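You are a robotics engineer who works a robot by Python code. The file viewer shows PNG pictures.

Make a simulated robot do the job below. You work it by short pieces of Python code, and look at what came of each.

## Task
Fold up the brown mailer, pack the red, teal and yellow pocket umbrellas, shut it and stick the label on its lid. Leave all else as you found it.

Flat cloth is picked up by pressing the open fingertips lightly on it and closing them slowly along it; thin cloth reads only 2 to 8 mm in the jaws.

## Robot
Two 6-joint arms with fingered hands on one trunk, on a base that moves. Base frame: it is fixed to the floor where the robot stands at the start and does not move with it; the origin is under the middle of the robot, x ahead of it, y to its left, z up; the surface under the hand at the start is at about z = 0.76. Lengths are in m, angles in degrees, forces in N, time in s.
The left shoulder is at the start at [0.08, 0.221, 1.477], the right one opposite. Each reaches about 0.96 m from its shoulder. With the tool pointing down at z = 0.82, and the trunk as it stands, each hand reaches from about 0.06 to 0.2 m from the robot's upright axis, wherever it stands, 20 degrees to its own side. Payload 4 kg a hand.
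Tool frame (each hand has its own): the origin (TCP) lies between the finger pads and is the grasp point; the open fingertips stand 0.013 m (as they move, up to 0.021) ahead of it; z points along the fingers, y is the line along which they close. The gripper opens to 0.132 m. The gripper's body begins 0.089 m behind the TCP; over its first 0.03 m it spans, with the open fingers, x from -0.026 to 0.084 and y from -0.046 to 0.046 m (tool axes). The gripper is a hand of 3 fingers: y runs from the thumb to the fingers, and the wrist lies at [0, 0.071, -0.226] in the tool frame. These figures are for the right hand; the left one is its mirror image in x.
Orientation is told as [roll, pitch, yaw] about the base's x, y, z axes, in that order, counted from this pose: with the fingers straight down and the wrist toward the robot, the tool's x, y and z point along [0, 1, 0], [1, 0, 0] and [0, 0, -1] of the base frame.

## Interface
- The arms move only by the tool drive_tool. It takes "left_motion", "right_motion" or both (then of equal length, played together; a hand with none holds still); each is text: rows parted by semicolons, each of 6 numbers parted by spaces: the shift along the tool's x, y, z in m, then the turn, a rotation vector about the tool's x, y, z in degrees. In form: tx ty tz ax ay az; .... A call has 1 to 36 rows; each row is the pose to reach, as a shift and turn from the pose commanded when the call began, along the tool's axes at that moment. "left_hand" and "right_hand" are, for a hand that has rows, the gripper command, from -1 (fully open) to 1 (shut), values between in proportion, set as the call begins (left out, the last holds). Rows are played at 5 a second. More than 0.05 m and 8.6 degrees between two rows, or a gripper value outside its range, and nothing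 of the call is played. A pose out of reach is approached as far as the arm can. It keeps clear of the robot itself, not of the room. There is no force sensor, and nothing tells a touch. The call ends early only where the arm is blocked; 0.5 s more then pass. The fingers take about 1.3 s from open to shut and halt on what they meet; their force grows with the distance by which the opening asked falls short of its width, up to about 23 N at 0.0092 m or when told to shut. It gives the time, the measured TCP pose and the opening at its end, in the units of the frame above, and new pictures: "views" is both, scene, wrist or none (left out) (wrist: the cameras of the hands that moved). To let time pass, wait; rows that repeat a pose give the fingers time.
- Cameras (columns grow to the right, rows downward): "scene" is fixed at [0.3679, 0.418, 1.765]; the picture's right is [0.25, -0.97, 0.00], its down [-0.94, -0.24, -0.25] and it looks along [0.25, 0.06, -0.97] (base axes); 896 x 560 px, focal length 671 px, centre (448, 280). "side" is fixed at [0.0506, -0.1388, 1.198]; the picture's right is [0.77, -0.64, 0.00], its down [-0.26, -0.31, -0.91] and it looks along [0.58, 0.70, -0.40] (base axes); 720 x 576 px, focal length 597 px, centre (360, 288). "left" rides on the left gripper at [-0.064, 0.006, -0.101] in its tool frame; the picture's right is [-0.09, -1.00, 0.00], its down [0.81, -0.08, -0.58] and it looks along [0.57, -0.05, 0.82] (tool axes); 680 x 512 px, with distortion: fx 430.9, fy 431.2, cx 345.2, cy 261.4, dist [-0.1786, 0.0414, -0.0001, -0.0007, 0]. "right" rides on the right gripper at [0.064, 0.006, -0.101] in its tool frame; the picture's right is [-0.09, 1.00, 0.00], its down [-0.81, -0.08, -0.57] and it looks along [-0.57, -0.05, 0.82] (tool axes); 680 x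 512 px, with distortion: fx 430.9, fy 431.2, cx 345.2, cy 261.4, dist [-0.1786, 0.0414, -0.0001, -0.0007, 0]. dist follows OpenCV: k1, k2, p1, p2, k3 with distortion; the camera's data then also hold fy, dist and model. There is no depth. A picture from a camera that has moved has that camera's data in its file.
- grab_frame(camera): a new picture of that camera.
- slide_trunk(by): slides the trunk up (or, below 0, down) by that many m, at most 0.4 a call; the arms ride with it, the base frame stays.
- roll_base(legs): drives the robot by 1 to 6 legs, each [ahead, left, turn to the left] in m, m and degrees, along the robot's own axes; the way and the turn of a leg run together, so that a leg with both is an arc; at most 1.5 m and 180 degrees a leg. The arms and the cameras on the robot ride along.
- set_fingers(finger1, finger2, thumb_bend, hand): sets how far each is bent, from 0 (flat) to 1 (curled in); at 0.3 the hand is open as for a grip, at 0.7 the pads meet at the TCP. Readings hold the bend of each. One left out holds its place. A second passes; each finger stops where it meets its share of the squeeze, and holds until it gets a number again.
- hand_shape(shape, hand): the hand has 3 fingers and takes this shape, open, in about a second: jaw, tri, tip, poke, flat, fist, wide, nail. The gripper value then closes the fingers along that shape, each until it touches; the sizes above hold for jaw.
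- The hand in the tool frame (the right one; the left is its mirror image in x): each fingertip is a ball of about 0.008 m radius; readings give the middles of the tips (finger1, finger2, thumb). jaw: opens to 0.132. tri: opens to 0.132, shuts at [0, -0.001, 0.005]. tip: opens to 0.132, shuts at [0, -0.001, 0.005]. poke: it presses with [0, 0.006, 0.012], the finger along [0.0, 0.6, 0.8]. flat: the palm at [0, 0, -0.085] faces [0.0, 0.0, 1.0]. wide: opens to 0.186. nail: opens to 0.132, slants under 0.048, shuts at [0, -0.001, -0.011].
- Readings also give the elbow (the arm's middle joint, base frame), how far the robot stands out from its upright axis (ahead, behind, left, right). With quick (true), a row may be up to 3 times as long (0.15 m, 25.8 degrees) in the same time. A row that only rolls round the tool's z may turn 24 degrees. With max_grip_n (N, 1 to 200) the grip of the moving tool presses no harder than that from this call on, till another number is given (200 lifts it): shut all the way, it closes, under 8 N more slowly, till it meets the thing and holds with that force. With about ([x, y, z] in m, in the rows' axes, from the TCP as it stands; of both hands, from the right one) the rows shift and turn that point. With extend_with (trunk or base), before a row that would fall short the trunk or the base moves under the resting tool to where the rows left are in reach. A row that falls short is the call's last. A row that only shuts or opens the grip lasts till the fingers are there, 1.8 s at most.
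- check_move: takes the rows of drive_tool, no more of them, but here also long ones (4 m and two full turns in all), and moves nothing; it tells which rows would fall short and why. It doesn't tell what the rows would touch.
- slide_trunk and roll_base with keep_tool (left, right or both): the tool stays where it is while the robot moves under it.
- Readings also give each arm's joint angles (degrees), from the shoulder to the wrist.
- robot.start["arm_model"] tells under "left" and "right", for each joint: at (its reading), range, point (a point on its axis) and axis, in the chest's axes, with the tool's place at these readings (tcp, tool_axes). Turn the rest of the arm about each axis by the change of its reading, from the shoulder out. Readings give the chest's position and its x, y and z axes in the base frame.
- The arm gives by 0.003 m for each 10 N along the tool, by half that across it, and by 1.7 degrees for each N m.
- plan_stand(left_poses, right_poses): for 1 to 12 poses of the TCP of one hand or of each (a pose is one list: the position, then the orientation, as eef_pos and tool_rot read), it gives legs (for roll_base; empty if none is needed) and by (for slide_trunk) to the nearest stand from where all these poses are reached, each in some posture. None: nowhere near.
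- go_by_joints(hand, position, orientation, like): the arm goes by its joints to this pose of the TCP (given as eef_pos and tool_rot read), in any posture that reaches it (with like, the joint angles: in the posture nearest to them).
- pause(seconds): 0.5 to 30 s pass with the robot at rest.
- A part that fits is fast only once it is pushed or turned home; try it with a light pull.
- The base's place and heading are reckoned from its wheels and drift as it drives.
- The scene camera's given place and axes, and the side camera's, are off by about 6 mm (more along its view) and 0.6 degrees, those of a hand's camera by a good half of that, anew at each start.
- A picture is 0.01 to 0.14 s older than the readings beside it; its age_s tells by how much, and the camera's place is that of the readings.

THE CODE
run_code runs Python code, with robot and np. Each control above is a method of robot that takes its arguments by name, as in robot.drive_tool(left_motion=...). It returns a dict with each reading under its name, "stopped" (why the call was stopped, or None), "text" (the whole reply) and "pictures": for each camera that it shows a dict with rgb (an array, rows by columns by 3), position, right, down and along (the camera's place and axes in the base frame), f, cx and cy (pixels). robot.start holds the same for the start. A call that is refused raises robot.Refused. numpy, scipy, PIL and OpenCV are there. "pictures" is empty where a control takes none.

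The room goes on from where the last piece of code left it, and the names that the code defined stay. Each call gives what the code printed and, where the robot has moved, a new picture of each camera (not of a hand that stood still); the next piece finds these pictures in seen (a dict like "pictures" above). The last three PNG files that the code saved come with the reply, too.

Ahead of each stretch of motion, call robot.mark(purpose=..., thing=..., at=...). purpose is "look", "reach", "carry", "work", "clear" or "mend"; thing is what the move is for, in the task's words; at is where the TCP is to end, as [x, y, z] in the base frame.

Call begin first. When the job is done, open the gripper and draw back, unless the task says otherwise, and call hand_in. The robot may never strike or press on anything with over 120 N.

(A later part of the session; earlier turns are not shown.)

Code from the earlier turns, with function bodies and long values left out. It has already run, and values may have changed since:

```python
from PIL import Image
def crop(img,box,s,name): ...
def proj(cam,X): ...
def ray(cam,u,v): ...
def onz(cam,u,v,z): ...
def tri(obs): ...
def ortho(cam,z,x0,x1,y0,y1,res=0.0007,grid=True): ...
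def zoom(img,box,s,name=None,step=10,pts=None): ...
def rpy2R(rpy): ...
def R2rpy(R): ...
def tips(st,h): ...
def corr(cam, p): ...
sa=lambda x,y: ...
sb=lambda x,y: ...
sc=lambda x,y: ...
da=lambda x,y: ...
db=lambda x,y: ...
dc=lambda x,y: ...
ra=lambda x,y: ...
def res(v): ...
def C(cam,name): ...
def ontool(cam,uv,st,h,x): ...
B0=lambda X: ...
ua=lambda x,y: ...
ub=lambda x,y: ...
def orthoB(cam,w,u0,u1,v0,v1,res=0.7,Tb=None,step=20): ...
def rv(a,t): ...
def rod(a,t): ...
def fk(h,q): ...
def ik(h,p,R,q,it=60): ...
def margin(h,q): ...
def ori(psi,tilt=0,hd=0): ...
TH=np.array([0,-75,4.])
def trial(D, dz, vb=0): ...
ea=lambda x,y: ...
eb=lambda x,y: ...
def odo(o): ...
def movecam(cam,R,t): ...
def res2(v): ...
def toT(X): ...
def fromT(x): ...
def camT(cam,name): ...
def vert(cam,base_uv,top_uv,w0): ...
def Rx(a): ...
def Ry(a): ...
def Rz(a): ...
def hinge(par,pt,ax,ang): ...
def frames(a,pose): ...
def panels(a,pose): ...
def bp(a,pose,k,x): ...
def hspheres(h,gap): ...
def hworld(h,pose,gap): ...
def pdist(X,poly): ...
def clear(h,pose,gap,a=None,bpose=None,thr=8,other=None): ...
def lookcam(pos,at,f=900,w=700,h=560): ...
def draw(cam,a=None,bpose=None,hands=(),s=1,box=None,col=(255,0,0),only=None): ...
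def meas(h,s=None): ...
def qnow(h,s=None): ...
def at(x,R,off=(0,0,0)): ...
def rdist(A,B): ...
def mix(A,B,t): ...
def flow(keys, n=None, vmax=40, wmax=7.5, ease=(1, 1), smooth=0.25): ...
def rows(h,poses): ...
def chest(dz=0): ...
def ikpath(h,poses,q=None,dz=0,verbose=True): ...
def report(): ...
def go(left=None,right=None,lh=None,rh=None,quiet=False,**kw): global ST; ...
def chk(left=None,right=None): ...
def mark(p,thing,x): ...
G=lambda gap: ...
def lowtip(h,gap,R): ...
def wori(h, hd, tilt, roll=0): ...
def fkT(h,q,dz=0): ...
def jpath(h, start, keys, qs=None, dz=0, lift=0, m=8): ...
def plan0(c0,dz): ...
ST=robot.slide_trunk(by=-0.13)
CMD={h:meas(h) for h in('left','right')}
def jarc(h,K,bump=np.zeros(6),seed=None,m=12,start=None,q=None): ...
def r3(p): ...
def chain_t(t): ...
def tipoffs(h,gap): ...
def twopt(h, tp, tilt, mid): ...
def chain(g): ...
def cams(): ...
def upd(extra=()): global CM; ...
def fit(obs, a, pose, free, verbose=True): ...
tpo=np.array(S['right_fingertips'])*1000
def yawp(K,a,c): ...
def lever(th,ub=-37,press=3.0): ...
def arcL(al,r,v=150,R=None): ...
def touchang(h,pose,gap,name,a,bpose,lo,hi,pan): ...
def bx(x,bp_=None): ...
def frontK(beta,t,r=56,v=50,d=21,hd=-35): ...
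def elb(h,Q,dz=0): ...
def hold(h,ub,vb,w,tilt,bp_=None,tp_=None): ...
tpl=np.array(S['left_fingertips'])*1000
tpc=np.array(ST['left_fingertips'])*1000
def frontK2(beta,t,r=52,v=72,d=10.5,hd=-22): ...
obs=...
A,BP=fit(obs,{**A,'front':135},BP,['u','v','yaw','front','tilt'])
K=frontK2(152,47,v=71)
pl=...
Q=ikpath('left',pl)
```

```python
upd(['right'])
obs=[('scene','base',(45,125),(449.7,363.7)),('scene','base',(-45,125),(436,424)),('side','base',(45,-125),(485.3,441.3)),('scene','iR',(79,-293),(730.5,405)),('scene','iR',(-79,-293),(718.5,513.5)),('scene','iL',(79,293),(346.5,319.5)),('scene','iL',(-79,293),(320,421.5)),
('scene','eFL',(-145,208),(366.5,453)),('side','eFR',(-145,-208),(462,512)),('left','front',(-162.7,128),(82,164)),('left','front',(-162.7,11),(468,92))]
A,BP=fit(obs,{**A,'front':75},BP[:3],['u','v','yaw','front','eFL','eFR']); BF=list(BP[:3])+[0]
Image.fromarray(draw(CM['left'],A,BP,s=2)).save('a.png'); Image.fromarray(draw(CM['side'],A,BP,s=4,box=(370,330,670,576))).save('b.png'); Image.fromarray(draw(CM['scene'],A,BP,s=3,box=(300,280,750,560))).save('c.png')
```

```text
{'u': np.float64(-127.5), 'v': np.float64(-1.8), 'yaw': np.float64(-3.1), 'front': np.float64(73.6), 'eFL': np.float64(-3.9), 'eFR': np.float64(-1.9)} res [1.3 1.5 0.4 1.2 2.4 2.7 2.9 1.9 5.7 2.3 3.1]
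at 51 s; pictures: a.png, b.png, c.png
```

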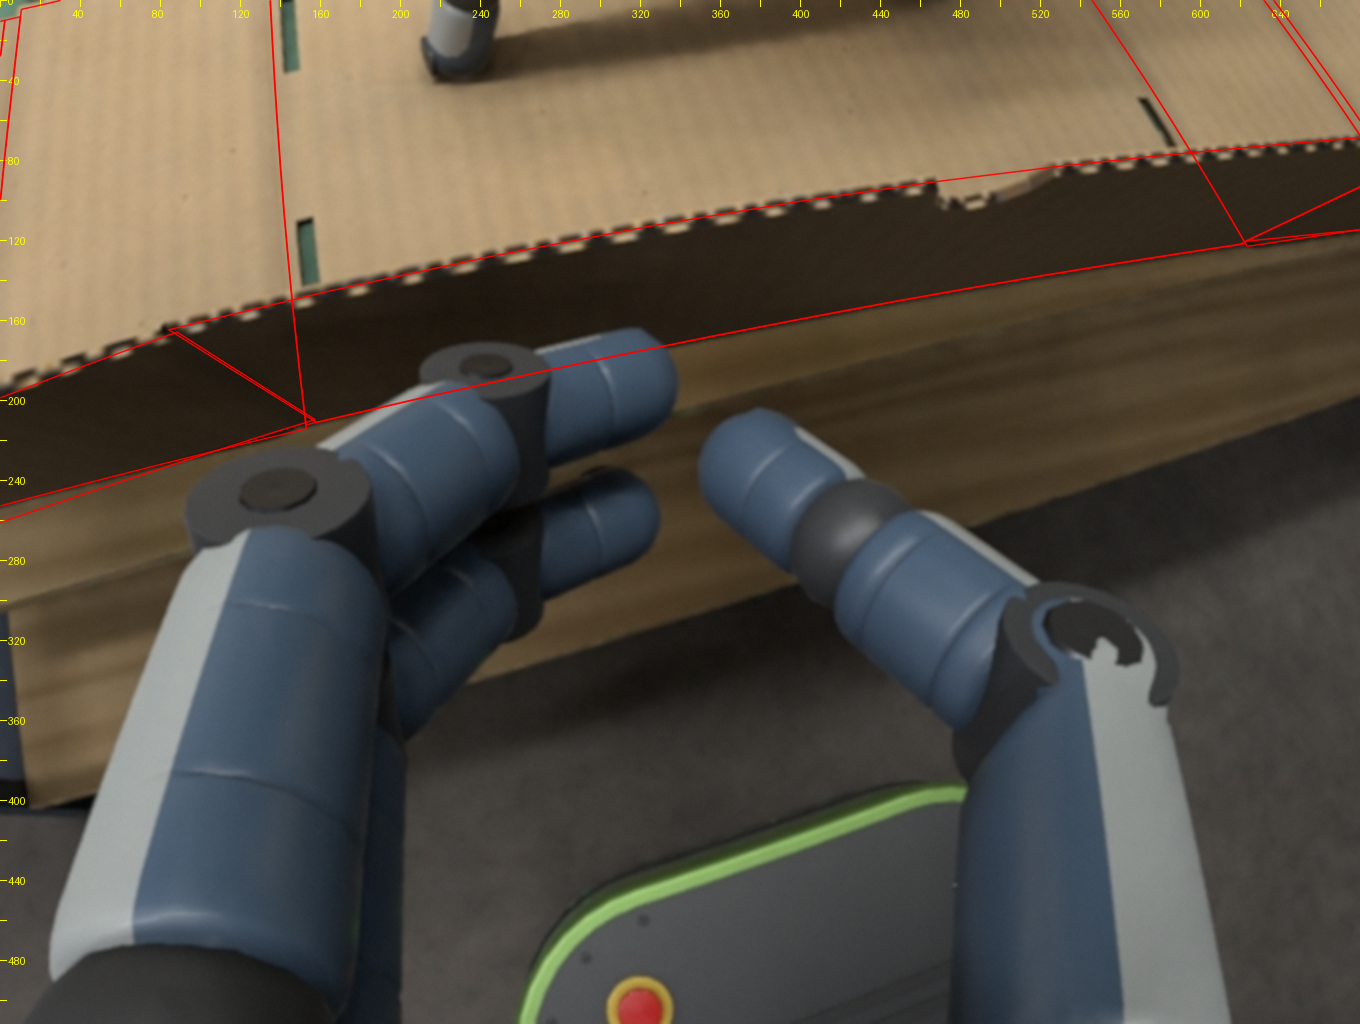

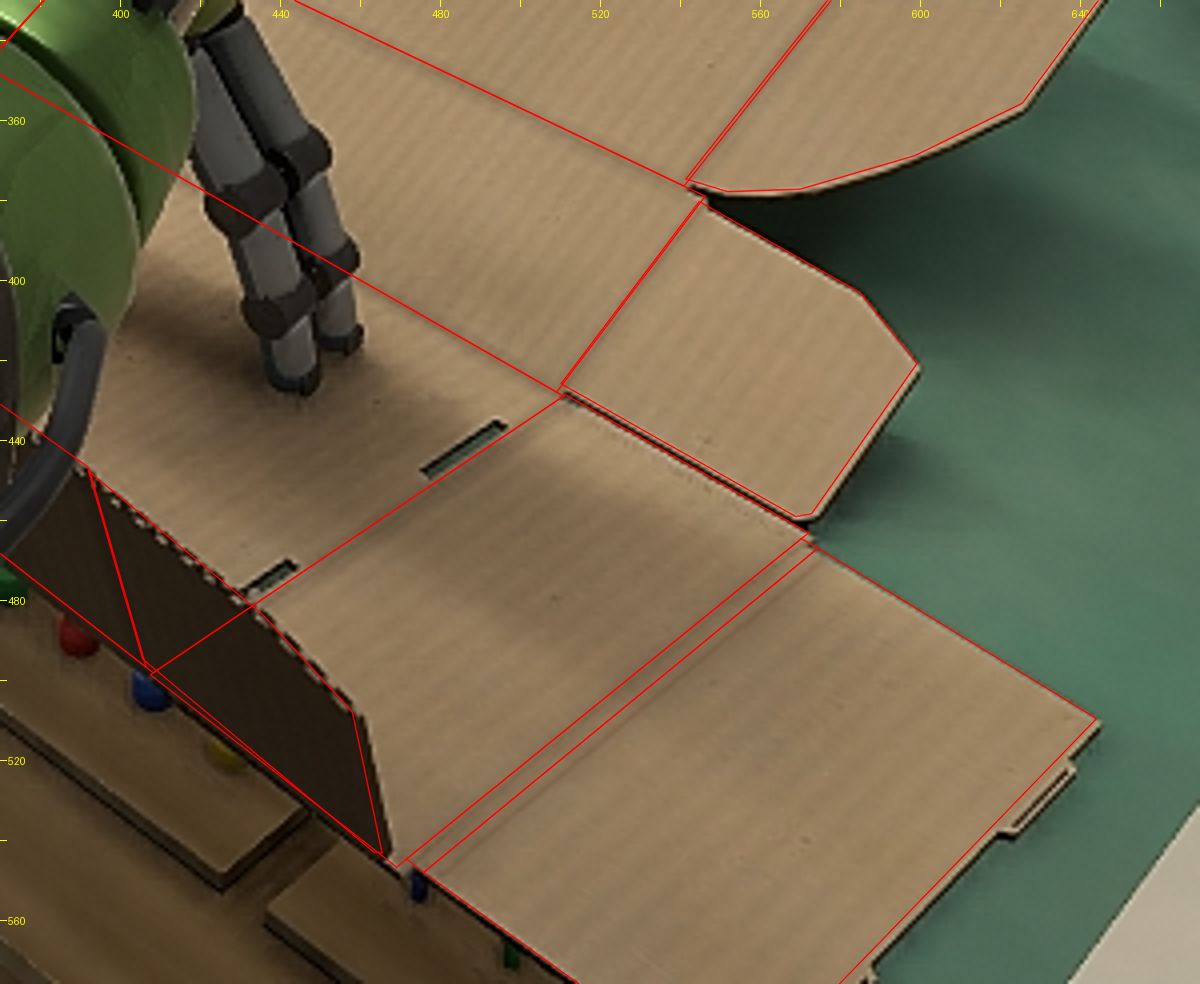

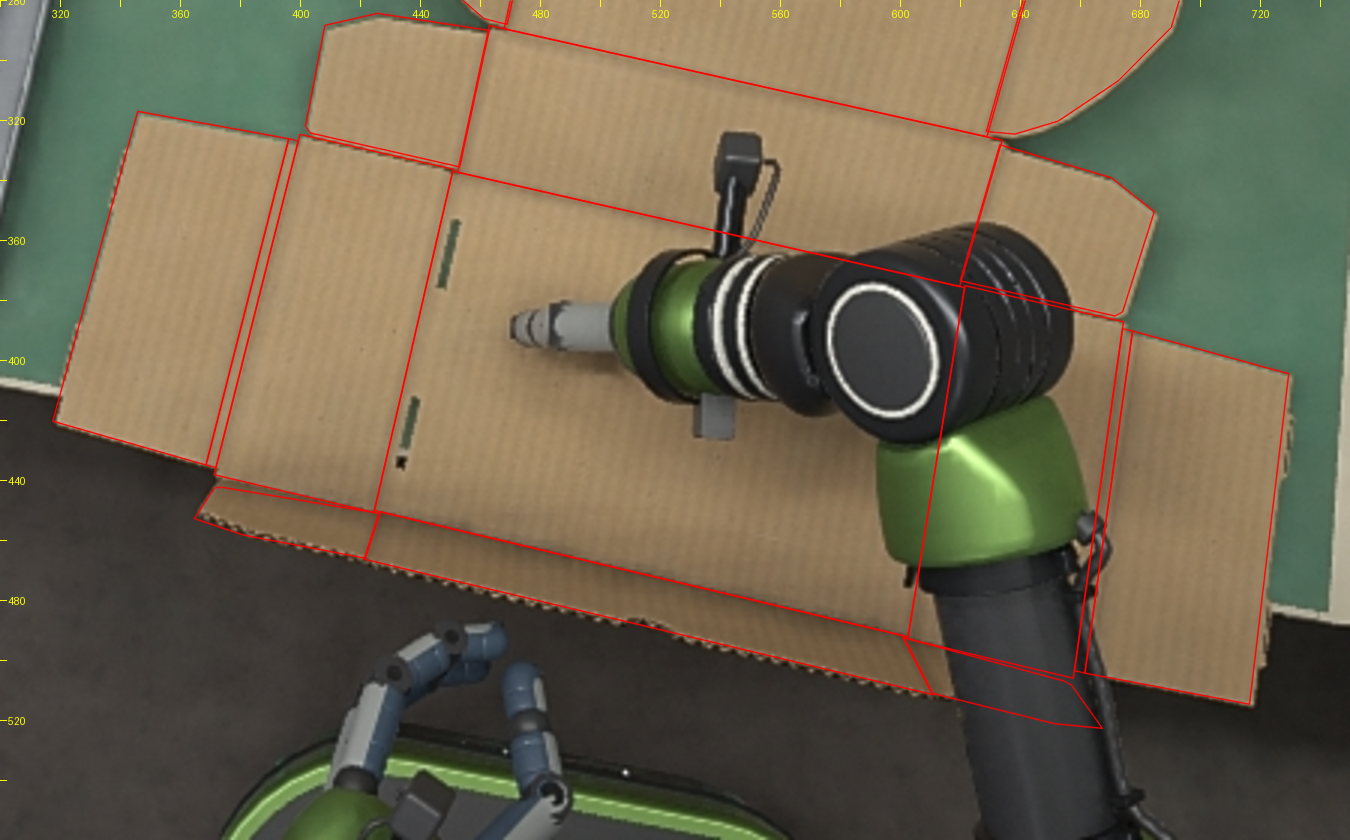

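```python
A.update(eFL=0,eFR=0,back=29,lid=0,wR=0)
def compass(h,pu,pv,az,el,rho,w=8.5,bp_=None,tp_=None):
    s=1 if h=='left' else -1; tp_=(tpl if h=='left' else tpo) if tp_ is None else tp_
    d=tp_[2]-tp_[0]; d/=np.linalg.norm(d); z=np.array([0,0,1.])-d*d[2]; z/=np.linalg.norm(z)
    a,e,r=np.radians([az*s,el,rho]); dw=np.array([np.cos(e)*np.cos(a),np.cos(e)*np.sin(a),np.sin(e)])
    dn=np.array([np.sin(e)*np.cos(a),np.sin(e)*np.sin(a),-np.cos(e)]); side=s*np.array([np.sin(a),-np.cos(a),0]); zw=np.cos(r)*dn+np.sin(r)*side
    R=np.stack([dw,zw,np.cross(dw,zw)],1)@np.stack([d,z,np.cross(d,z)],1).T
    b=bp_ or BF; R=Rz(b[2])@R
    return at(bx([pu,pv*s,w],b),R,tp_[0])
def solve(h,K,a):
    n,c,r=hworld(h,K,132); th=np.array([x.startswith('th') for x in n]); wn='wL' if h=='left' else 'wR'
    back=a['back']
    for x in np.arange(110,a['back'],-1.):
        P_=panels({**a,'back':x},BF)
        if min((pdist(c[th],P_[k])-r[th]-0.9).min() for k in('lid','back'))<0: back=x+1; break
    wing=a[wn]
    for x in np.arange(100,a[wn],-2.):
        if (pdist(c,panels({**a,'back':back,wn:x},BF)[wn])-r-0.9).min()<0: wing=x+2; break
    return {**a,'back':back,wn:wing}
for pu,pv,az,rho in[(45,95,0,55),(45,95,0,65),(45,100,-5,60),(45,90,8,60)]:
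    print('---',pu,pv,az,rho)
    for el in(10,25,40,50,56):
        K=compass('left',pu,pv,az,el,rho); a=solve('left',K,A)
        qs=[]
        for seed in([10,10,90,50,-60,130],[10,10,90,-130,60,-30]):
            q=ikpath('left',[K],q=np.array(seed,float),verbose=False)[-1]; qs.append(q.round(0))
        print(el,'thumb',(K[0]+K[1]@tpl[2]).round(0),'back',a['back'],'wing',a['wL'],qs[0],'|',' '.join(x for x in clear('left',K,132,a,BF,thr=8).split() if 'f1tip' not in x and 'f1:' not in x or 'eBL' in x))
```

```text
--- 45 95 0 55
10 thumb [69. 83. 34.] back 37.0 wing 46.0 [ 10.  10.  73.  68. -53. 160.] | lid/th:1 eBL/cam:1 wL/th:1
25 thumb [58. 83. 72.] back 55.0 wing 46.0 [ 11.   5.  78.  83. -51. 141.] | lid/th:1 eBL/cam:3 wL/th:1
40 thumb [ 37.  84. 104.] back 71.0 wing 48.0 [ 12.   1.  80. 100. -53. 120.] | lid/th:0 eBL/cam:5 wL/th:1 wL/body:8
50 thumb [ 18.  85. 123.] back 81.0 wing 48.0 [ 13.  -1.  79. 110. -57. 105.] | lid/th:0 eBL/cam:5 wL/th:1 wL/body:5
56 thumb [  6.  86. 132.] back 87.0 wing 48.0 [ 13.  -2.  78. 116. -61.  97.] | lid/th:0 eBL/cam:6 wL/th:1 wL/body:3
--- 45 95 0 65
10 thumb [69. 83. 34.] back 33.0 wing 34.0 [ 13.  14.  62.  81. -57. 153.] | lid/th:1 eBL/cam:-2 iL/cam:7 wL/th:1 table/cam:-10
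25 thumb [58. 83. 72.] back 51.0 wing 36.0 [ 13.  10.  67.  93. -58. 136.] | lid/th:1 eBL/cam:-3 wL/th:0 table/cam:7
40 thumb [ 37.  84. 104.] back 68.0 wing 36.0 [ 14.   7.  69. 106. -63. 118.] | lid/th:2 eBL/cam:-3 wL/th:0
50 thumb [ 18.  85. 123.] back 78.0 wing 38.0 [ 15.   5.  68. 113. -68. 107.] | lid/th:1 eBL/cam:-3 wL/th:1
56 thumb [  6.  86. 132.] back 84.0 wing 38.0 [ 15.   5.  67. 117. -72. 100.] | lid/th:1 eBL/cam:-3 wL/th:1 tray/wrist:4
--- 45 100 -5 60
10 thumb [68. 75. 34.] back 37.0 wing 38.0 [ 12.  15.  64.  75. -60. 153.] | lid/th:2 eBL/cam:-3 wL/th:1 table/cam:1
25 thumb [57. 77. 72.] back 54.0 wing 38.0 [ 13.  10.  69.  88. -60. 137.] | lid/th:1 eBL/cam:-3 wL/th:1
40 thumb [ 36.  80. 104.] back 69.0 wing 38.0 [ 14.   7.  71. 102. -64. 120.] | lid/th:0 eBL/cam:-2 wL/th:0
50 thumb [ 18.  82. 123.] back 79.0 wing 38.0 [ 15.   5.  70. 110. -68. 108.] | lid/th:1 eBL/cam:-2 wL/th:1 wL/body:8
56 thumb [  5.  84. 132.] back 84.0 wing 38.0 [ 16.   5.  69. 114. -72. 101.] | lid/th:0 eBL/cam:-1 wL/th:1 wL/body:8
--- 45 90 8 60
10 thumb [69. 98. 34.] back 29 wing 44.0 [ 11.   7.  75.  73. -48. 161.] | lid/th:0 eBL/cam:5 oL/cam:7 rL/cam:4 iL/cam:0 wL/th:1 table/cam:1
25 thumb [57. 97. 72.] back 49.0 wing 48.0 [ 11.   2.  79.  89. -46. 140.] | lid/th:1 wL/th:1
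40 thumb [ 36.  95. 104.] back 68.0 wing 50.0 [ 12.  -1.  80. 106. -49. 117.] | lid/th:1 wL/th:2
50 thumb [ 18.  94. 123.] back 79.0 wing 50.0 [ 12.  -3.  80. 116. -54. 102.] | lid/th:0 wL/th:0
56 thumb [  5.  93. 132.] back 86.0 wing 52.0 [ 12.  -4.  78. 122. -58.  94.] | lid/th:0 wL/th:1
at 51 s; pictures: none, as the robot has not moved
```

```python
def mind(h,K,gap,a,bp_,keys=None,part=''):
    n,c,r=hworld(h,K,gap); m=np.array([x.startswith(part) for x in n]); P_=panels(a,bp_)
    return {k:int(round((pdist(c[m],P_[k])-r[m]-0.9).min())) for k in (keys or P_)}
for pu,pv,az,el,rho in[(50,95,4,10,56),(50,95,4,6,56),(54,95,4,6,58),(54,95,4,4,60)]:
    K=compass('left',pu,pv,az,el,rho)
    for e in([-0.15,0.93,0.33],[0,0.94,0.35],[0.05,0.97,0.22]):
        e=Rz(BF[2])@np.array(e)/np.linalg.norm(e)
        print(pu,el,rho,e.round(2),[tuple(mind('left',(K[0]+e*s,K[1]),132,A,BF,['eBL','wL','lid','iL']).values()) for s in(110,85,60,40,20,0)],clear('left',K,132,thr=8).count('cam'),mind('left',(K[0]+e*60,K[1]),132,A,BF,['wL'],'thtip'))
```

```text
50 10 56 [-0.1   0.94  0.33] [(44, 33, 79, 39), (35, 19, 55, 39), (32, 10, 31, 29), (30, 3, 14, 24), (26, -4, 5, 18), (7, -12, -2, 14)] 0 {'wL': 14}
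50 10 56 [0.05 0.94 0.35] [(51, 32, 79, 41), (44, 21, 55, 44), (38, 12, 32, 33), (34, 4, 15, 27), (26, -4, 6, 20), (7, -12, -2, 14)] 0 {'wL': 17}
50 10 56 [0.1  0.97 0.22] [(36, 45, 82, 26), (34, 32, 58, 33), (32, 19, 36, 28), (31, 9, 19, 23), (26, -1, 8, 18), (7, -12, -2, 14)] 0 {'wL': 25}
50 6 56 [-0.1   0.94  0.33] [(38, 38, 78, 39), (31, 26, 54, 35), (29, 18, 33, 26), (25, 10, 19, 20), (21, 4, 12, 15), (5, -3, 5, 11)] 1 {'wL': 22}
50 6 56 [0.05 0.94 0.35] [(51, 39, 78, 41), (43, 29, 55, 41), (36, 19, 34, 30), (30, 11, 21, 24), (23, 4, 13, 17), (5, -3, 5, 11)] 1 {'wL': 25}
50 6 56 [0.1  0.97 0.22] [(36, 52, 83, 26), (34, 40, 61, 33), (32, 27, 39, 25), (28, 16, 26, 20), (22, 6, 16, 16), (5, -3, 5, 11)] 1 {'wL': 33}
54 6 58 [-0.1   0.94  0.33] [(41, 38, 78, 39), (35, 28, 54, 32), (31, 20, 33, 23), (28, 13, 21, 18), (22, 6, 14, 14), (3, -1, 7, 11)] 1 {'wL': 24}
54 6 58 [0.05 0.94 0.35] [(48, 40, 78, 41), (41, 31, 55, 39), (35, 21, 35, 28), (31, 14, 23, 22), (22, 6, 15, 16), (3, -1, 7, 11)] 1 {'wL': 27}
54 6 58 [0.1  0.97 0.22] [(34, 54, 84, 26), (31, 42, 61, 32), (28, 29, 40, 24), (27, 19, 28, 20), (22, 8, 18, 15), (3, -1, 7, 11)] 1 {'wL': 35}
54 4 60 [-0.1   0.94  0.33] [(39, 41, 78, 39), (33, 32, 55, 27), (29, 24, 35, 17), (24, 18, 24, 13), (18, 11, 19, 10), (2, 4, 12, 8)] 1 {'wL': 28}
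54 4 60 [0.05 0.94 0.35] [(48, 43, 78, 41), (41, 35, 56, 34), (35, 26, 37, 23), (28, 19, 26, 18), (20, 11, 20, 12), (2, 4, 12, 8)] 1 {'wL': 31}
54 4 60 [0.1  0.97 0.22] [(34, 57, 85, 26), (31, 46, 63, 29), (28, 34, 43, 20), (27, 24, 31, 16), (19, 14, 22, 12), (2, 4, 12, 8)] 1 {'wL': 39}
at 51 s; pictures: none, as the robot has not moved
```

```python
KE=compass('left',52,96,5,8,55); eE=Rz(BF[2])@np.array([0,0.94,0.35]); ent=lambda s:(KE[0]+eE*s,KE[1])
c=CMD['left']
mid=(np.array([-215,165,150.]),mix(c,KE,0.45)[1])
keys=[c,(c[0]+[-8,18,50],mix(c,KE,0.1)[1]),mid,(ent(120)[0]+[-10,0,25],mix(c,KE,0.92)[1]),ent(95),ent(35)]
pl=flow(keys,smooth=0.1); Q=ikpath('left',pl); print(elb('left',Q)[0].round(0)[:,:2].tolist())
for i,p in enumerate(pl): print(i,p[0].round(0),clear('left',p,min(132,5+22*(i+1)),A,BF,thr=20,other=(meas('right'),132)))
chk(left=pl)
```

```text
left 22 rows; end q [ 14.  11.  75.  64. -54. 165.] margins [78. 24. 13. 91. 24.  7.] min|q6| 54 step 9 err 0.0000 elbow [-418.  228.  225.]
[[-743.0, 201.0], [-747.0, 187.0], [-744.0, 167.0], [-727.0, 153.0], [-708.0, 144.0], [-689.0, 139.0], [-668.0, 139.0], [-648.0, 142.0], [-627.0, 147.0], [-605.0, 159.0], [-581.0, 174.0], [-558.0, 186.0], [-534.0, 198.0], [-510.0, 209.0], [-487.0, 219.0], [-464.0, 228.0], [-441.0, 238.0], [-418.0, 247.0], [-410.0, 247.0], [-409.0, 241.0], [-415.0, 232.0], [-418.0, 228.0]]
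0 [-266.   70.   71.] front/f1tip:9 front/f1:11
1 [-269.   77.   91.] front/f1tip:18
2 [-270.   88.  111.] 
3 [-261.  100.  117.] 
4 [-253.  112.  123.] 
5 [-244.  124.  130.] 
6 [-235.  136.  136.] 
7 [-227.  149.  142.] 
8 [-218.  161.  148.] 
9 [-199.  168.  146.] 
10 [-176.  173.  140.] 
11 [-152.  178.  133.] 
12 [-128.  182.  127.] 
13 [-104.  187.  121.] 
14 [-80. 192. 114.] 
15 [-56. 196. 108.] 
16 [-32. 201. 102.] 
17 [ -8. 206.  95.] 
18 [  2. 195.  77.] 
19 [  6. 171.  55.] 
20 [  5. 143.  45.] oL/f1tip:18 wL/th:14
21 [  4. 127.  39.] base/f1tip:12 base/f1:15 lid/thtip:19 lid/th:20 oL/f1tip:12 oL/f1:15 wL/th:7 wL/thtip:18 table/f1tip:15 table/f1:17 hand/f2tip:20
left hand would fall short: row 4, 5, 6, 7, 8, 9, 10, 11, 12, 13, 14, 15, 16, 17, 18, 19, 20 (row 4: the arm would meet the robot's body; short by 0.014 m and 7.0 degrees; another posture of the arm reaches the last pose; with extend_with the robot looks for a place from which the rows are in reach)
left fingertips at the last pose, as now bent (base frame): [[0.574, 0.453, 0.788], [0.574, 0.439, 0.808], [0.594, 0.45, 0.8]]
at 51 s; pictures: scene, side
```

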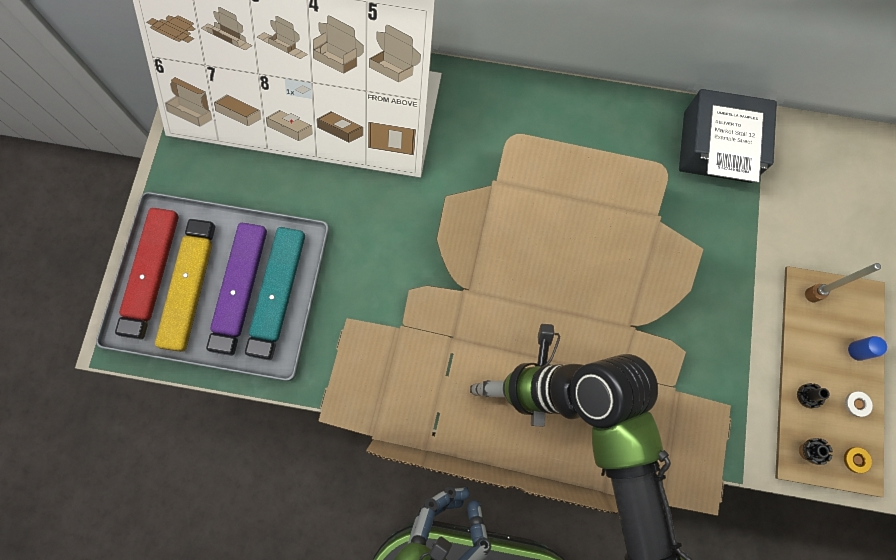

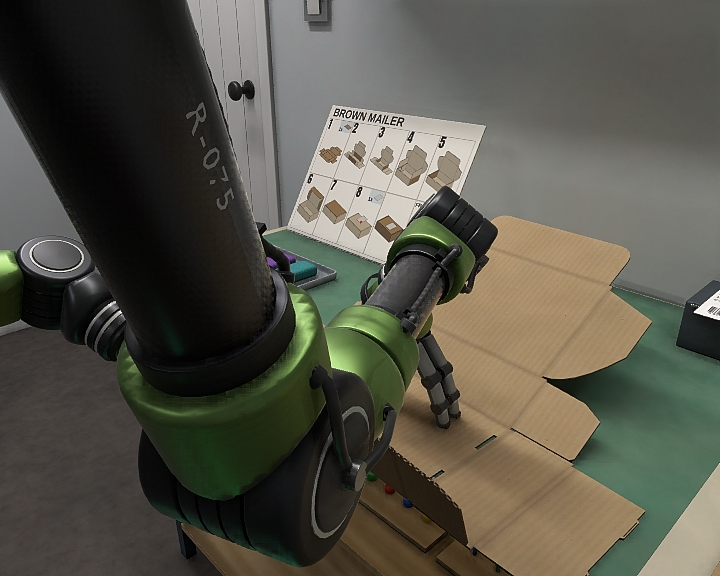

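```python
c=CMD['left']; K1=(c[0]+[-6,14,58],mix(c,KE,0.08)[1]); q1=ikpath('left',[K1],verbose=False)[-1]
for bump in([4,0,8,0,0,0],):
    keys=[c]+jarc('left',ent(100),bump,seed=[15,11,80,60,-54,165],start=K1,q=q1,m=8)+[ent(35)]
    pl=flow(keys,smooth=0.1); Q=ikpath('left',pl); print(elb('left',Q)[0].round(0)[:,1])
    for i,p in enumerate(pl): print(i,p[0].round(0),clear('left',p,min(132,5+22*(i+1)),A,BF,thr=20,other=(meas('right'),132)))
chk(left=pl)
```

```text
left 23 rows; end q [ 14.  11.  75.  64. -54. 165.] margins [86. 23. 14. 99. 41.  7.] min|q6| 54 step 8 err 0.0000 elbow [-418.  228.  225.]
[202. 188. 177. 174. 172. 172. 172. 174. 177. 181. 186. 191. 197. 204.
 210. 217. 223. 230. 237. 243. 241. 232. 228.]
0 [-266.   70.   75.] front/f1tip:10 front/f1:12
1 [-269.   77.  103.] 
2 [-259.   88.  112.] 
3 [-240.   99.  104.] front/f2tip:13 front/f2:18 eFL/f2tip:7 eFL/f2:11 eFL/f1tip:15 eFL/f1:17
4 [-221.  111.   96.] eFL/f2tip:-5 eFL/f2:-3 eFL/f1:9 eFL/f1tip:9
5 [-204.  122.   90.] eFL/f2:-9 eFL/f2tip:-9 eFL/f1:9 eFL/f1tip:13
6 [-186.  133.   83.] eFL/f2:-9 eFL/f2tip:-3 eFL/f1:13 eFL/f1tip:19
7 [-170.  143.   78.] eFL/f2:-4 eFL/f2tip:3 eFL/f1:18 hand/thtip:15 hand/th:18
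8 [-154.  152.   73.] eFL/f2:4 eFL/f2tip:10 hand/thtip:12 hand/th:16
9 [-140.  159.   68.] eFL/f2:12 eFL/f2tip:16 oL/f2tip:17 rL/f2tip:17 iL/f2tip:19 table/f2tip:20 hand/thtip:19
10 [-125.  166.   63.] oL/f2tip:12 oL/f1tip:16 oL/f2:17 rL/f2tip:13 rL/f1tip:15 rL/f2:17 rL/f1:19 iL/f1tip:14 iL/f2tip:15 iL/f1:18 iL/f2:19 table/f2tip:15 table/f1tip:16 table/f2:20
11 [-111.  171.   60.] oL/f2tip:10 oL/f1tip:12 oL/f2:14 oL/f1:16 rL/f1tip:10 rL/f2tip:11 rL/f1:14 rL/f2:15 iL/f1tip:9 iL/f1:13 iL/f2tip:13 iL/f2:17 table/f1tip:11 table/f2tip:13 table/f1:16 table/f2:17
12 [-98. 175.  56.] oL/f1tip:8 oL/f2tip:8 oL/f1:13 oL/f2:13 rL/f1tip:6 rL/f2tip:10 rL/f1:10 rL/f2:14 iL/f1tip:5 iL/f1:9 iL/f2tip:13 iL/f2:16 table/f1tip:7 table/f2tip:11 table/f1:12 table/f2:16
13 [-84. 179.  54.] oL/f1tip:5 oL/f2tip:9 oL/f1:10 oL/f2:13 rL/f1tip:3 rL/f1:8 rL/f2tip:12 rL/f2:15 iL/f1tip:3 iL/f1:7 iL/f2tip:15 iL/f2:17 table/f1tip:5 table/f1:10 table/f2tip:12 table/f2:16
14 [-71. 181.  52.] oL/f1tip:3 oL/f1:8 oL/f2tip:11 oL/f2:15 rL/f1tip:2 rL/f1:6 rL/f2tip:16 rL/f2:18 iL/f1tip:2 iL/f1:6 iL/f2tip:19 table/f1tip:5 table/f1:9 table/f2tip:14 table/f2:18
15 [-58. 183.  51.] oL/f1tip:3 oL/f1:8 oL/f2tip:15 oL/f2:19 rL/f1tip:3 rL/f1:7 iL/f1tip:4 iL/f1:7 table/f1tip:6 table/f1:10 table/f2tip:17
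16 [-44. 184.  52.] oL/f1tip:7 oL/f1:11 rL/f1tip:8 rL/f1:11 iL/f1tip:9 iL/f1:12 table/f1tip:10 table/f1:14
17 [-31. 185.  53.] oL/f1tip:12 oL/f1:15 rL/f1tip:13 rL/f1:16 iL/f1tip:16 iL/f1:17 wL/thtip:19 table/f1tip:14 table/f1:18
18 [-17. 186.  56.] oL/f1tip:19
19 [ -2. 188.  59.] 
20 [  6. 169.  55.] 
21 [  5. 142.  45.] oL/f1tip:18 wL/th:14
22 [  4. 127.  39.] base/f1tip:12 base/f1:15 lid/thtip:19 lid/th:20 oL/f1tip:12 oL/f1:15 wL/th:7 wL/thtip:18 table/f1tip:15 table/f1:17 hand/f2tip:20
every row is in reach
left fingertips at the last pose, as now bent (base frame): [[0.574, 0.453, 0.788], [0.574, 0.439, 0.808], [0.594, 0.45, 0.8]]
at 51 s; pictures: scene, side
```

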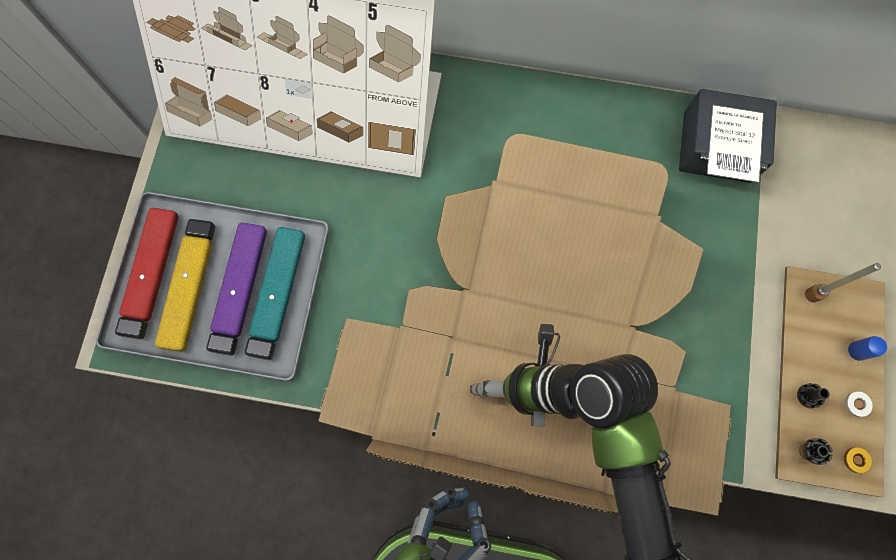

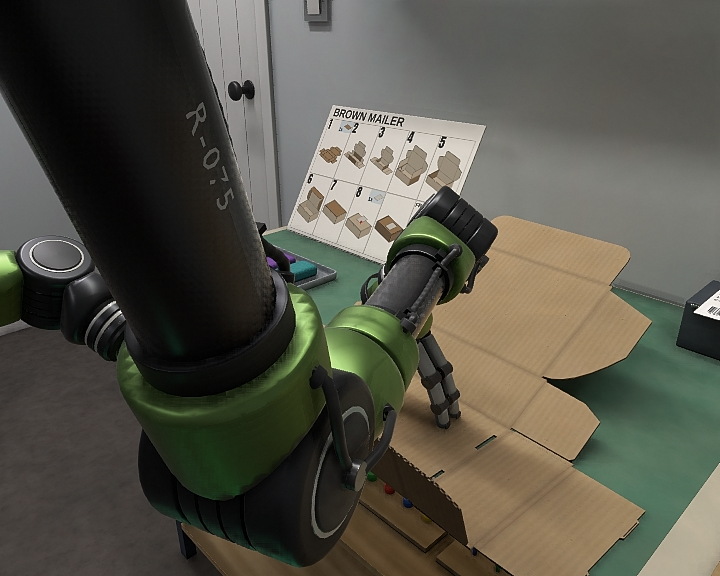

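```python
lift=np.interp(np.arange(len(pl)),[0,1,2,4,6,10,15,18,20,22],[0,2,14,42,52,52,45,26,3,0]); side=np.interp(np.arange(len(pl)),[0,5,9,16,20],[0,0,18,14,0])
pl2=[(p[0]+[0,s,l],p[1]) for p,l,s in zip(pl,lift,side)]
Q=ikpath('left',pl2); print(elb('left',Q)[0].round(0)[:,1])
bad=0
for i,p in enumerate(pl2):
    t=clear('left',p,min(132,5+22*(i+1)),A,BF,thr=16,other=(meas('right'),132))
    if t: print(i,p[0].round(0),t); bad+=(1<i<20)
def okay(left=None,right=None):
    n=max(len(left or []),len(right or [])); a={h+'_motion':rows(h,list(ps)+[ps[-1]]*(n-len(ps))) for h,ps in(('left',left),('right',right)) if ps}
    t=robot.check_move(**a)['text']; ok='every row is in reach' in t
    if not ok: print(t[:500])
    return ok
if okay(pl2) and not bad:
    mark('reach','brown mailer lid',pl2[-1][0]); go(left=pl2,lh=-1)
```

```text
left 23 rows; end q [ 14.  11.  75.  64. -54. 165.] margins [ 84.  23.  11. 100.  39.   7.] min|q6| 54 step 10 err 0.0000 elbow [-418.  228.  225.]
[202. 188. 177. 174. 172. 172. 171. 172. 175. 180. 187. 193. 200. 207.
 214. 221. 227. 233. 238. 244. 241. 232. 228.]
0 [-266.   70.   75.] front/f1tip:10 front/f1:12
21 [  5. 142.  46.] wL/th:13
22 [  4. 127.  39.] base/f1tip:12 base/f1:15 oL/f1tip:12 oL/f1:15 wL/th:7 table/f1tip:15
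time: 54.3
left_eef_pos: [0.3957, 0.4535, 0.8939]
left_tool_rot: [-27.2, 23.9, 108.8]
left_finger_gap: 0.1319
left_shape: jaw
left_bend: [0.3, 0.3, 0.3]
left_fingertips: [[-0.0119, 0.0738, 0.0053], [0.012, 0.0743, 0.0049], [-0.0002, -0.0744, 0.0036]]
left_joint angles: [15.3, -26.8, 0.0, 132.2, 62.9, -76.1, 86.3]
left_elbow: [-0.071, 0.45, 0.9922]
left hand out of reach, approached as far as the arm can: row 8 (row 8: the arm would meet the robot's body; short by 0.015 m and 5.0 degrees)
right_eef_pos: [0.489, 0.3163, 0.7756]
right_tool_rot: [3.1, -0.4, -80.0]
right_finger_gap: 0.1316
right_sh
left tcp [-184.5  142.3  132.1] off [-188.3   15.1   93.1] rot off 95.7 gap 131.9 q [ 15. -27. 132.  63. -76.  86.] tips [[-189.0, 211.2, 102.9], [-208.8, 202.1, 93.0], [-165.2, 75.8, 159.4]]
right tcp [-101.4   -1.3   13.8] off [ 1.5 -2.1  6.5] rot off 0.2 gap 131.6 q [-22.  10.  88.  37. -85. 106.] tips [[-81.4, -73.3, 10.1], [-105.2, -76.2, 7.7], [-109.2, 73.1, 9.2]]
t 54.3 stopped None chest z 1.3471
at 54 s; pictures: scene, left, side
```

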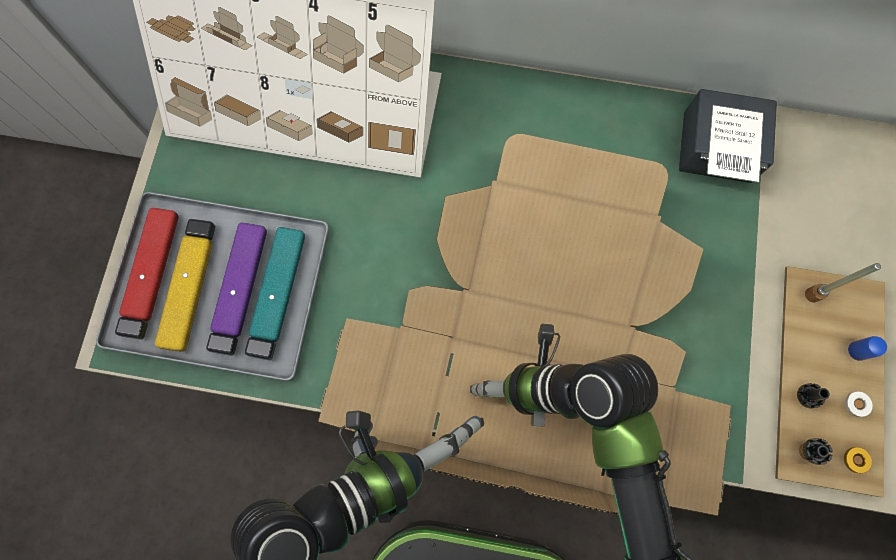

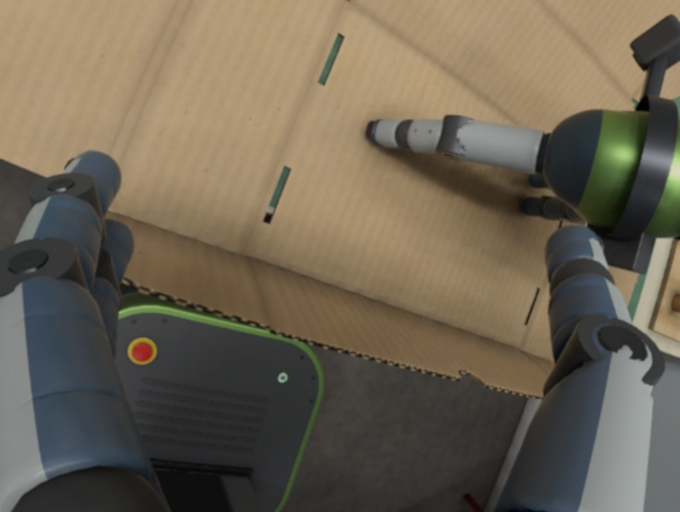

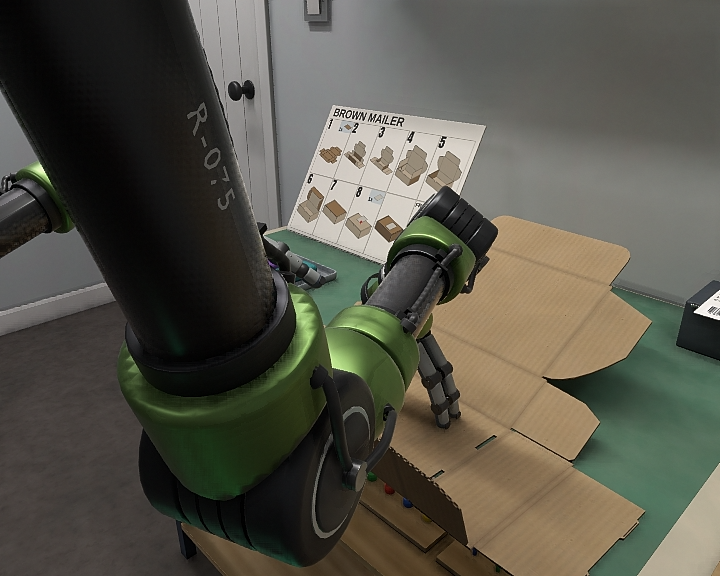

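```python
def resync(h,off=(0,0,0)): p,R=meas(h); CMD[h]=(p-np.array(off,float),R)
resync('left',(-1.5,-0.5,1))
def hh(Kl,Kr,gl=132,gr=132):
    n,c,r=hworld('left',Kl,gl); n2,c2,r2=hworld('right',Kr,gr); d=np.linalg.norm(c[:,None]-c2[None],axis=2)-r[:,None]-r2[None]; i,j=np.unravel_index(d.argmin(),d.shape); return round(d[i,j]),n[i],n2[j]
print(hh(meas('left'),meas('right')),[hh(p,meas('right')) for p in pl2[6:10]])
c=CMD['left']
for d in([20,0,0],[0,-15,0],[0,15,0],[0,30,0],[20,20,0],[30,30,-10]):
    K=(c[0]+d,c[1]); t=robot.check_move(left_motion=rows('left',[K]))['text']; print(d,hh(K,meas('right')),elb('left',ikpath('left',[K],verbose=False))[0].round(0),t[:110].replace('\n',' '))
```

```text
(48, 'thtip', 'body') [(48, 'thtip', 'body'), (46, 'thtip', 'body'), (54, 'thtip', 'body'), (69, 'thtip', 'body')]
[20, 0, 0] (36, 'thtip', 'body') [[-629.  177.  225.]] every row is in reach left fingertips at the last pose, as now bent (base frame): [[0.407, 0.523, 0.867], [0.3
[0, -15, 0] (37, 'thtip', 'body') [[-653.  177.  233.]] every row is in reach left fingertips at the last pose, as now bent (base frame): [[0.388, 0.507, 0.867], [0.3
[0, 15, 0] (58, 'thtip', 'body') [[-641.  162.  230.]] left hand would fall short: row 1 (row 1: the arm would meet the robot's body; short by 0.014 m and 0.0 degree
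[0, 30, 0] (70, 'thtip', 'body') [[-633.  157.  228.]] left hand would fall short: row 1 (row 1: the arm would meet the robot's body; short by 0.03 m and 0.0 degrees
[20, 20, 0] (52, 'thtip', 'body') [[-620.  170.  223.]] left hand would fall short: row 1 (row 1: the arm would meet the robot's body; short by 0.025 m and 0.0 degree
[30, 30, -10] (56, 'thtip', 'body') [[-609.  172.  220.]] left hand would fall short: row 1 (row 1: the arm would meet the robot's body; short by 0.041 m and 0.0 degree
at 54 s; pictures: scene, side
```

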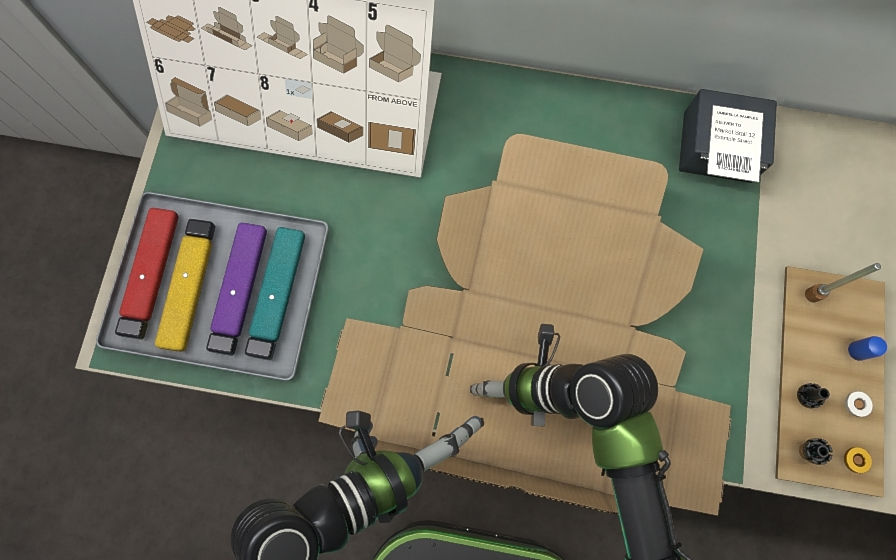

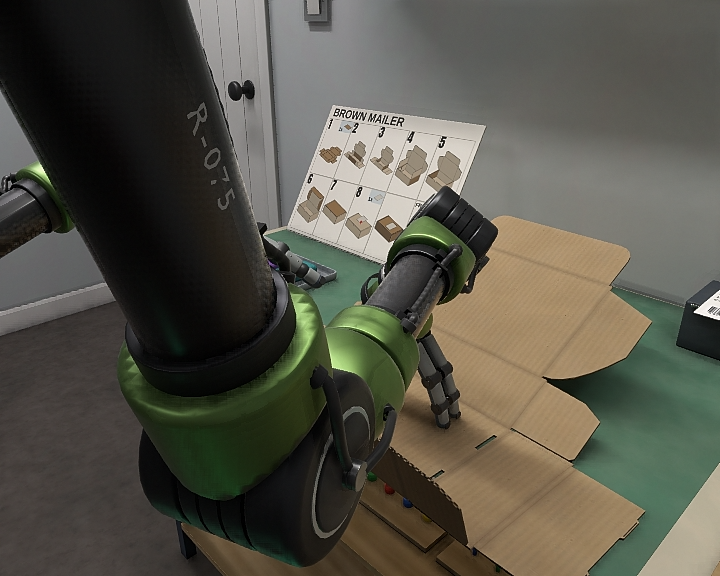

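```python
c=CMD['left']
keys=[c,(c[0]+[30,3,-4],mix(c,KE,0.25)[1]),(np.array([-85,178,105.]),mix(c,KE,0.65)[1]),(np.array([-15,195,80.]),mix(c,KE,0.97)[1]),ent(85),ent(35)]
pl=flow(keys,smooth=0.1); Q=ikpath('left',pl); print(elb('left',Q)[0].round(0)[:,1],[hh(p,meas('right'))[0] for p in pl])
bad=0
for i,p in enumerate(pl):
    t=clear('left',p,132,A,BF,thr=14)
    if t: print(i,p[0].round(0),t); bad+=(i<len(pl)-2)
if okay(pl) and not bad:
    go(left=pl)
```

```text
left 17 rows; end q [ 14.  11.  75.  64. -54. 165.] margins [ 84.  41.  16. 100.  39.   7.] min|q6| 54 step 8 err 0.0000 elbow [-418.  228.  225.]
[171. 174. 177. 181. 185. 190. 196. 201. 207. 214. 221. 228. 235. 242.
 240. 232. 228.] [44, 42, 41, 43, 51, 64, 80, 96, 114, 113, 107, 103, 102, 100, 77, 53, 40]
15 [  5. 142.  45.] wL/th:14
16 [  4. 127.  39.] base/f1tip:12 oL/f1tip:12 wL/th:7
left tcp [  4.3 127.3  43.4] off [0.5 0.1 4.4] rot off 0.3 gap 131.9 q [ 14.  10.  77.  63. -54. 167.] tips [[-68.4, 124.7, 25.7], [-69.3, 111.2, 45.4], [78.7, 129.7, 46.3]]
right tcp [-101.6   -1.3   13.9] off [ 1.3 -2.2  6.6] rot off 0.4 gap 131.9 q [-22.  10.  89.  37. -85. 106.] tips [[-81.7, -73.4, 10.0], [-105.5, -76.2, 7.5], [-109.3, 73.0, 9.5]]
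t 58.1 stopped None chest z 1.3478
at 58 s; pictures: scene, left, side
```

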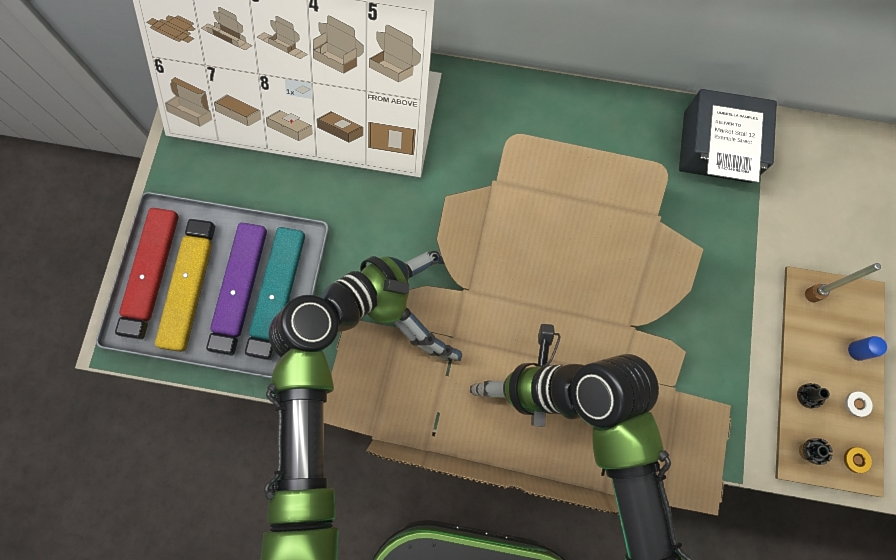

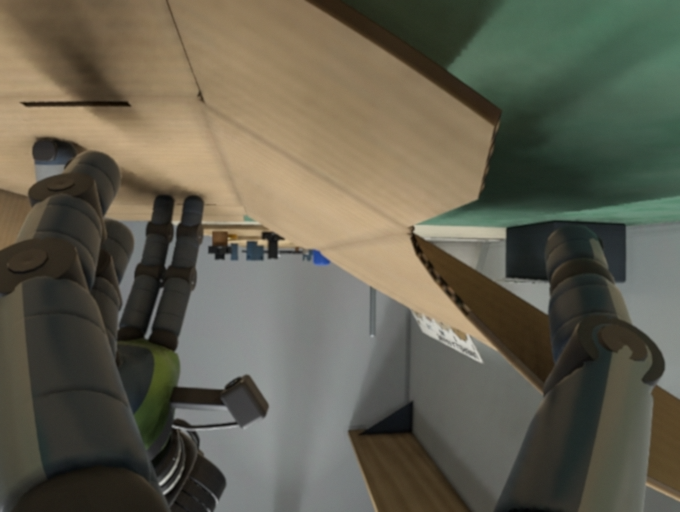

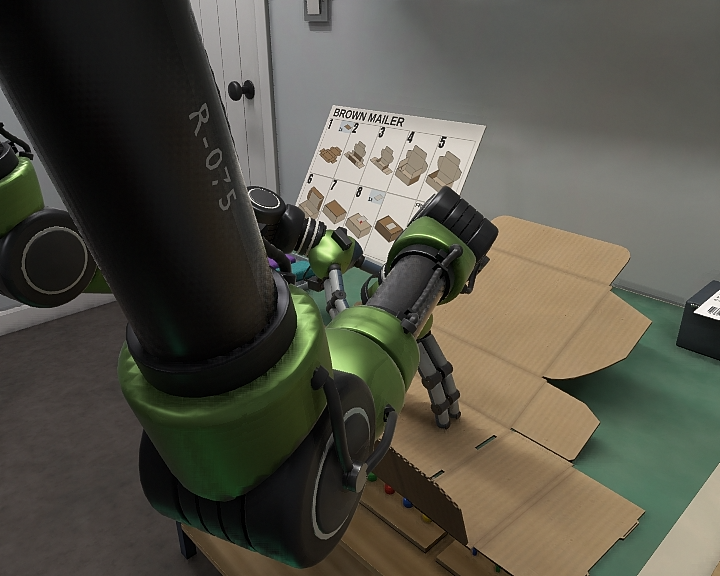

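```python
def bori(R): return Rz(BF[2])@R
c=CMD['right']
KW=at(bx([112,-232,100]),bori(ori(-90,0,0)),TH)
pr=flow([c,(c[0]+[0,-15,45],c[1]),(np.array([-85,-200,105.]),mix(c,KW,.5)[1]),KW],n=13,smooth=0.1)
land=flow([CMD['left'],compass('left',52,96,5,8,55,w=4.5)],n=4)
comp=[compass('left',52-5*(e-8)/42,96,5,e,55,w=4.5) for e in(12,18,24.5,31,37,42.5,47,50)]
pl=[CMD['left']]*3+land+comp
ikpath('left',pl); ikpath('right',pr)
for i in range(len(pl)):
    a=solve('left',pl[i],A); r=pr[min(i,len(pr)-1)]
    print(i,a['back'],a['wL'],hh(pl[i],r),mind('left',pl[i],132,a,BF,['eBL','eFL','iL']),clear('right',r,132,a,BF,thr=15) if i>2 else '')
print(okay(pl,pr))
```

```text
left 15 rows; end q [ 12.  -4.  81. 114. -52. 102.] margins [93. 62. 65. 50. 61.  7.] min|q6| 45 step 10 err 0.0001 elbow [-507.  207.  210.]
right 13 rows; end q [  16.   22.   87.   43. -113.   92.] margins [ 85.  75.  44. 121.   2.  64.] min|q6| 86 step 4 err 0.0000 elbow [-357. -288.  253.]
0 29 30.979862605975914 (41, 'f2tip', 'th') {'eBL': 32, 'eFL': 129, 'iL': 25} 
1 29 30.979862605975914 (46, 'f2tip', 'thtip') {'eBL': 32, 'eFL': 129, 'iL': 25} 
2 29 30.979862605975914 (68, 'f2tip', 'thtip') {'eBL': 32, 'eFL': 129, 'iL': 25} 
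3 29 30.979862605975914 (91, 'f2tip', 'thtip') {'eBL': 30, 'eFL': 128, 'iL': 23} 
4 29 30.979862605975914 (112, 'f2tip', 'thtip') {'eBL': 25, 'eFL': 120, 'iL': 18} 
5 29 36.0 (135, 'f2tip', 'thtip') {'eBL': 13, 'eFL': 112, 'iL': 13} 
6 29 38.0 (161, 'f2tip', 'thtip') {'eBL': 7, 'eFL': 108, 'iL': 11} 
7 29 52.0 (192, 'f2tip', 'thtip') {'eBL': 9, 'eFL': 100, 'iL': 13} 
8 38.0 48.0 (221, 'f2tip', 'thtip') {'eBL': 11, 'eFL': 87, 'iL': 17} 
9 47.0 46.0 (250, 'f2tip', 'thtip') {'eBL': 12, 'eFL': 72, 'iL': 21} 
10 55.0 48.0 (279, 'f2tip', 'thtip') {'eBL': 14, 'eFL': 58, 'iL': 26} 
11 62.0 50.0 (303, 'f2tip', 'thtip') {'eBL': 15, 'eFL': 46, 'iL': 31} 
12 69.0 50.0 (316, 'f2tip', 'thtip') {'eBL': 16, 'eFL': 34, 'iL': 35} 
13 74.0 52.0 (317, 'f2tip', 'thtip') {'eBL': 16, 'eFL': 26, 'iL': 38} 
14 78.0 52.0 (317, 'f2tip', 'thtip') {'eBL': 16, 'eFL': 21, 'iL': 39} 
True
at 58 s; pictures: scene, side
```

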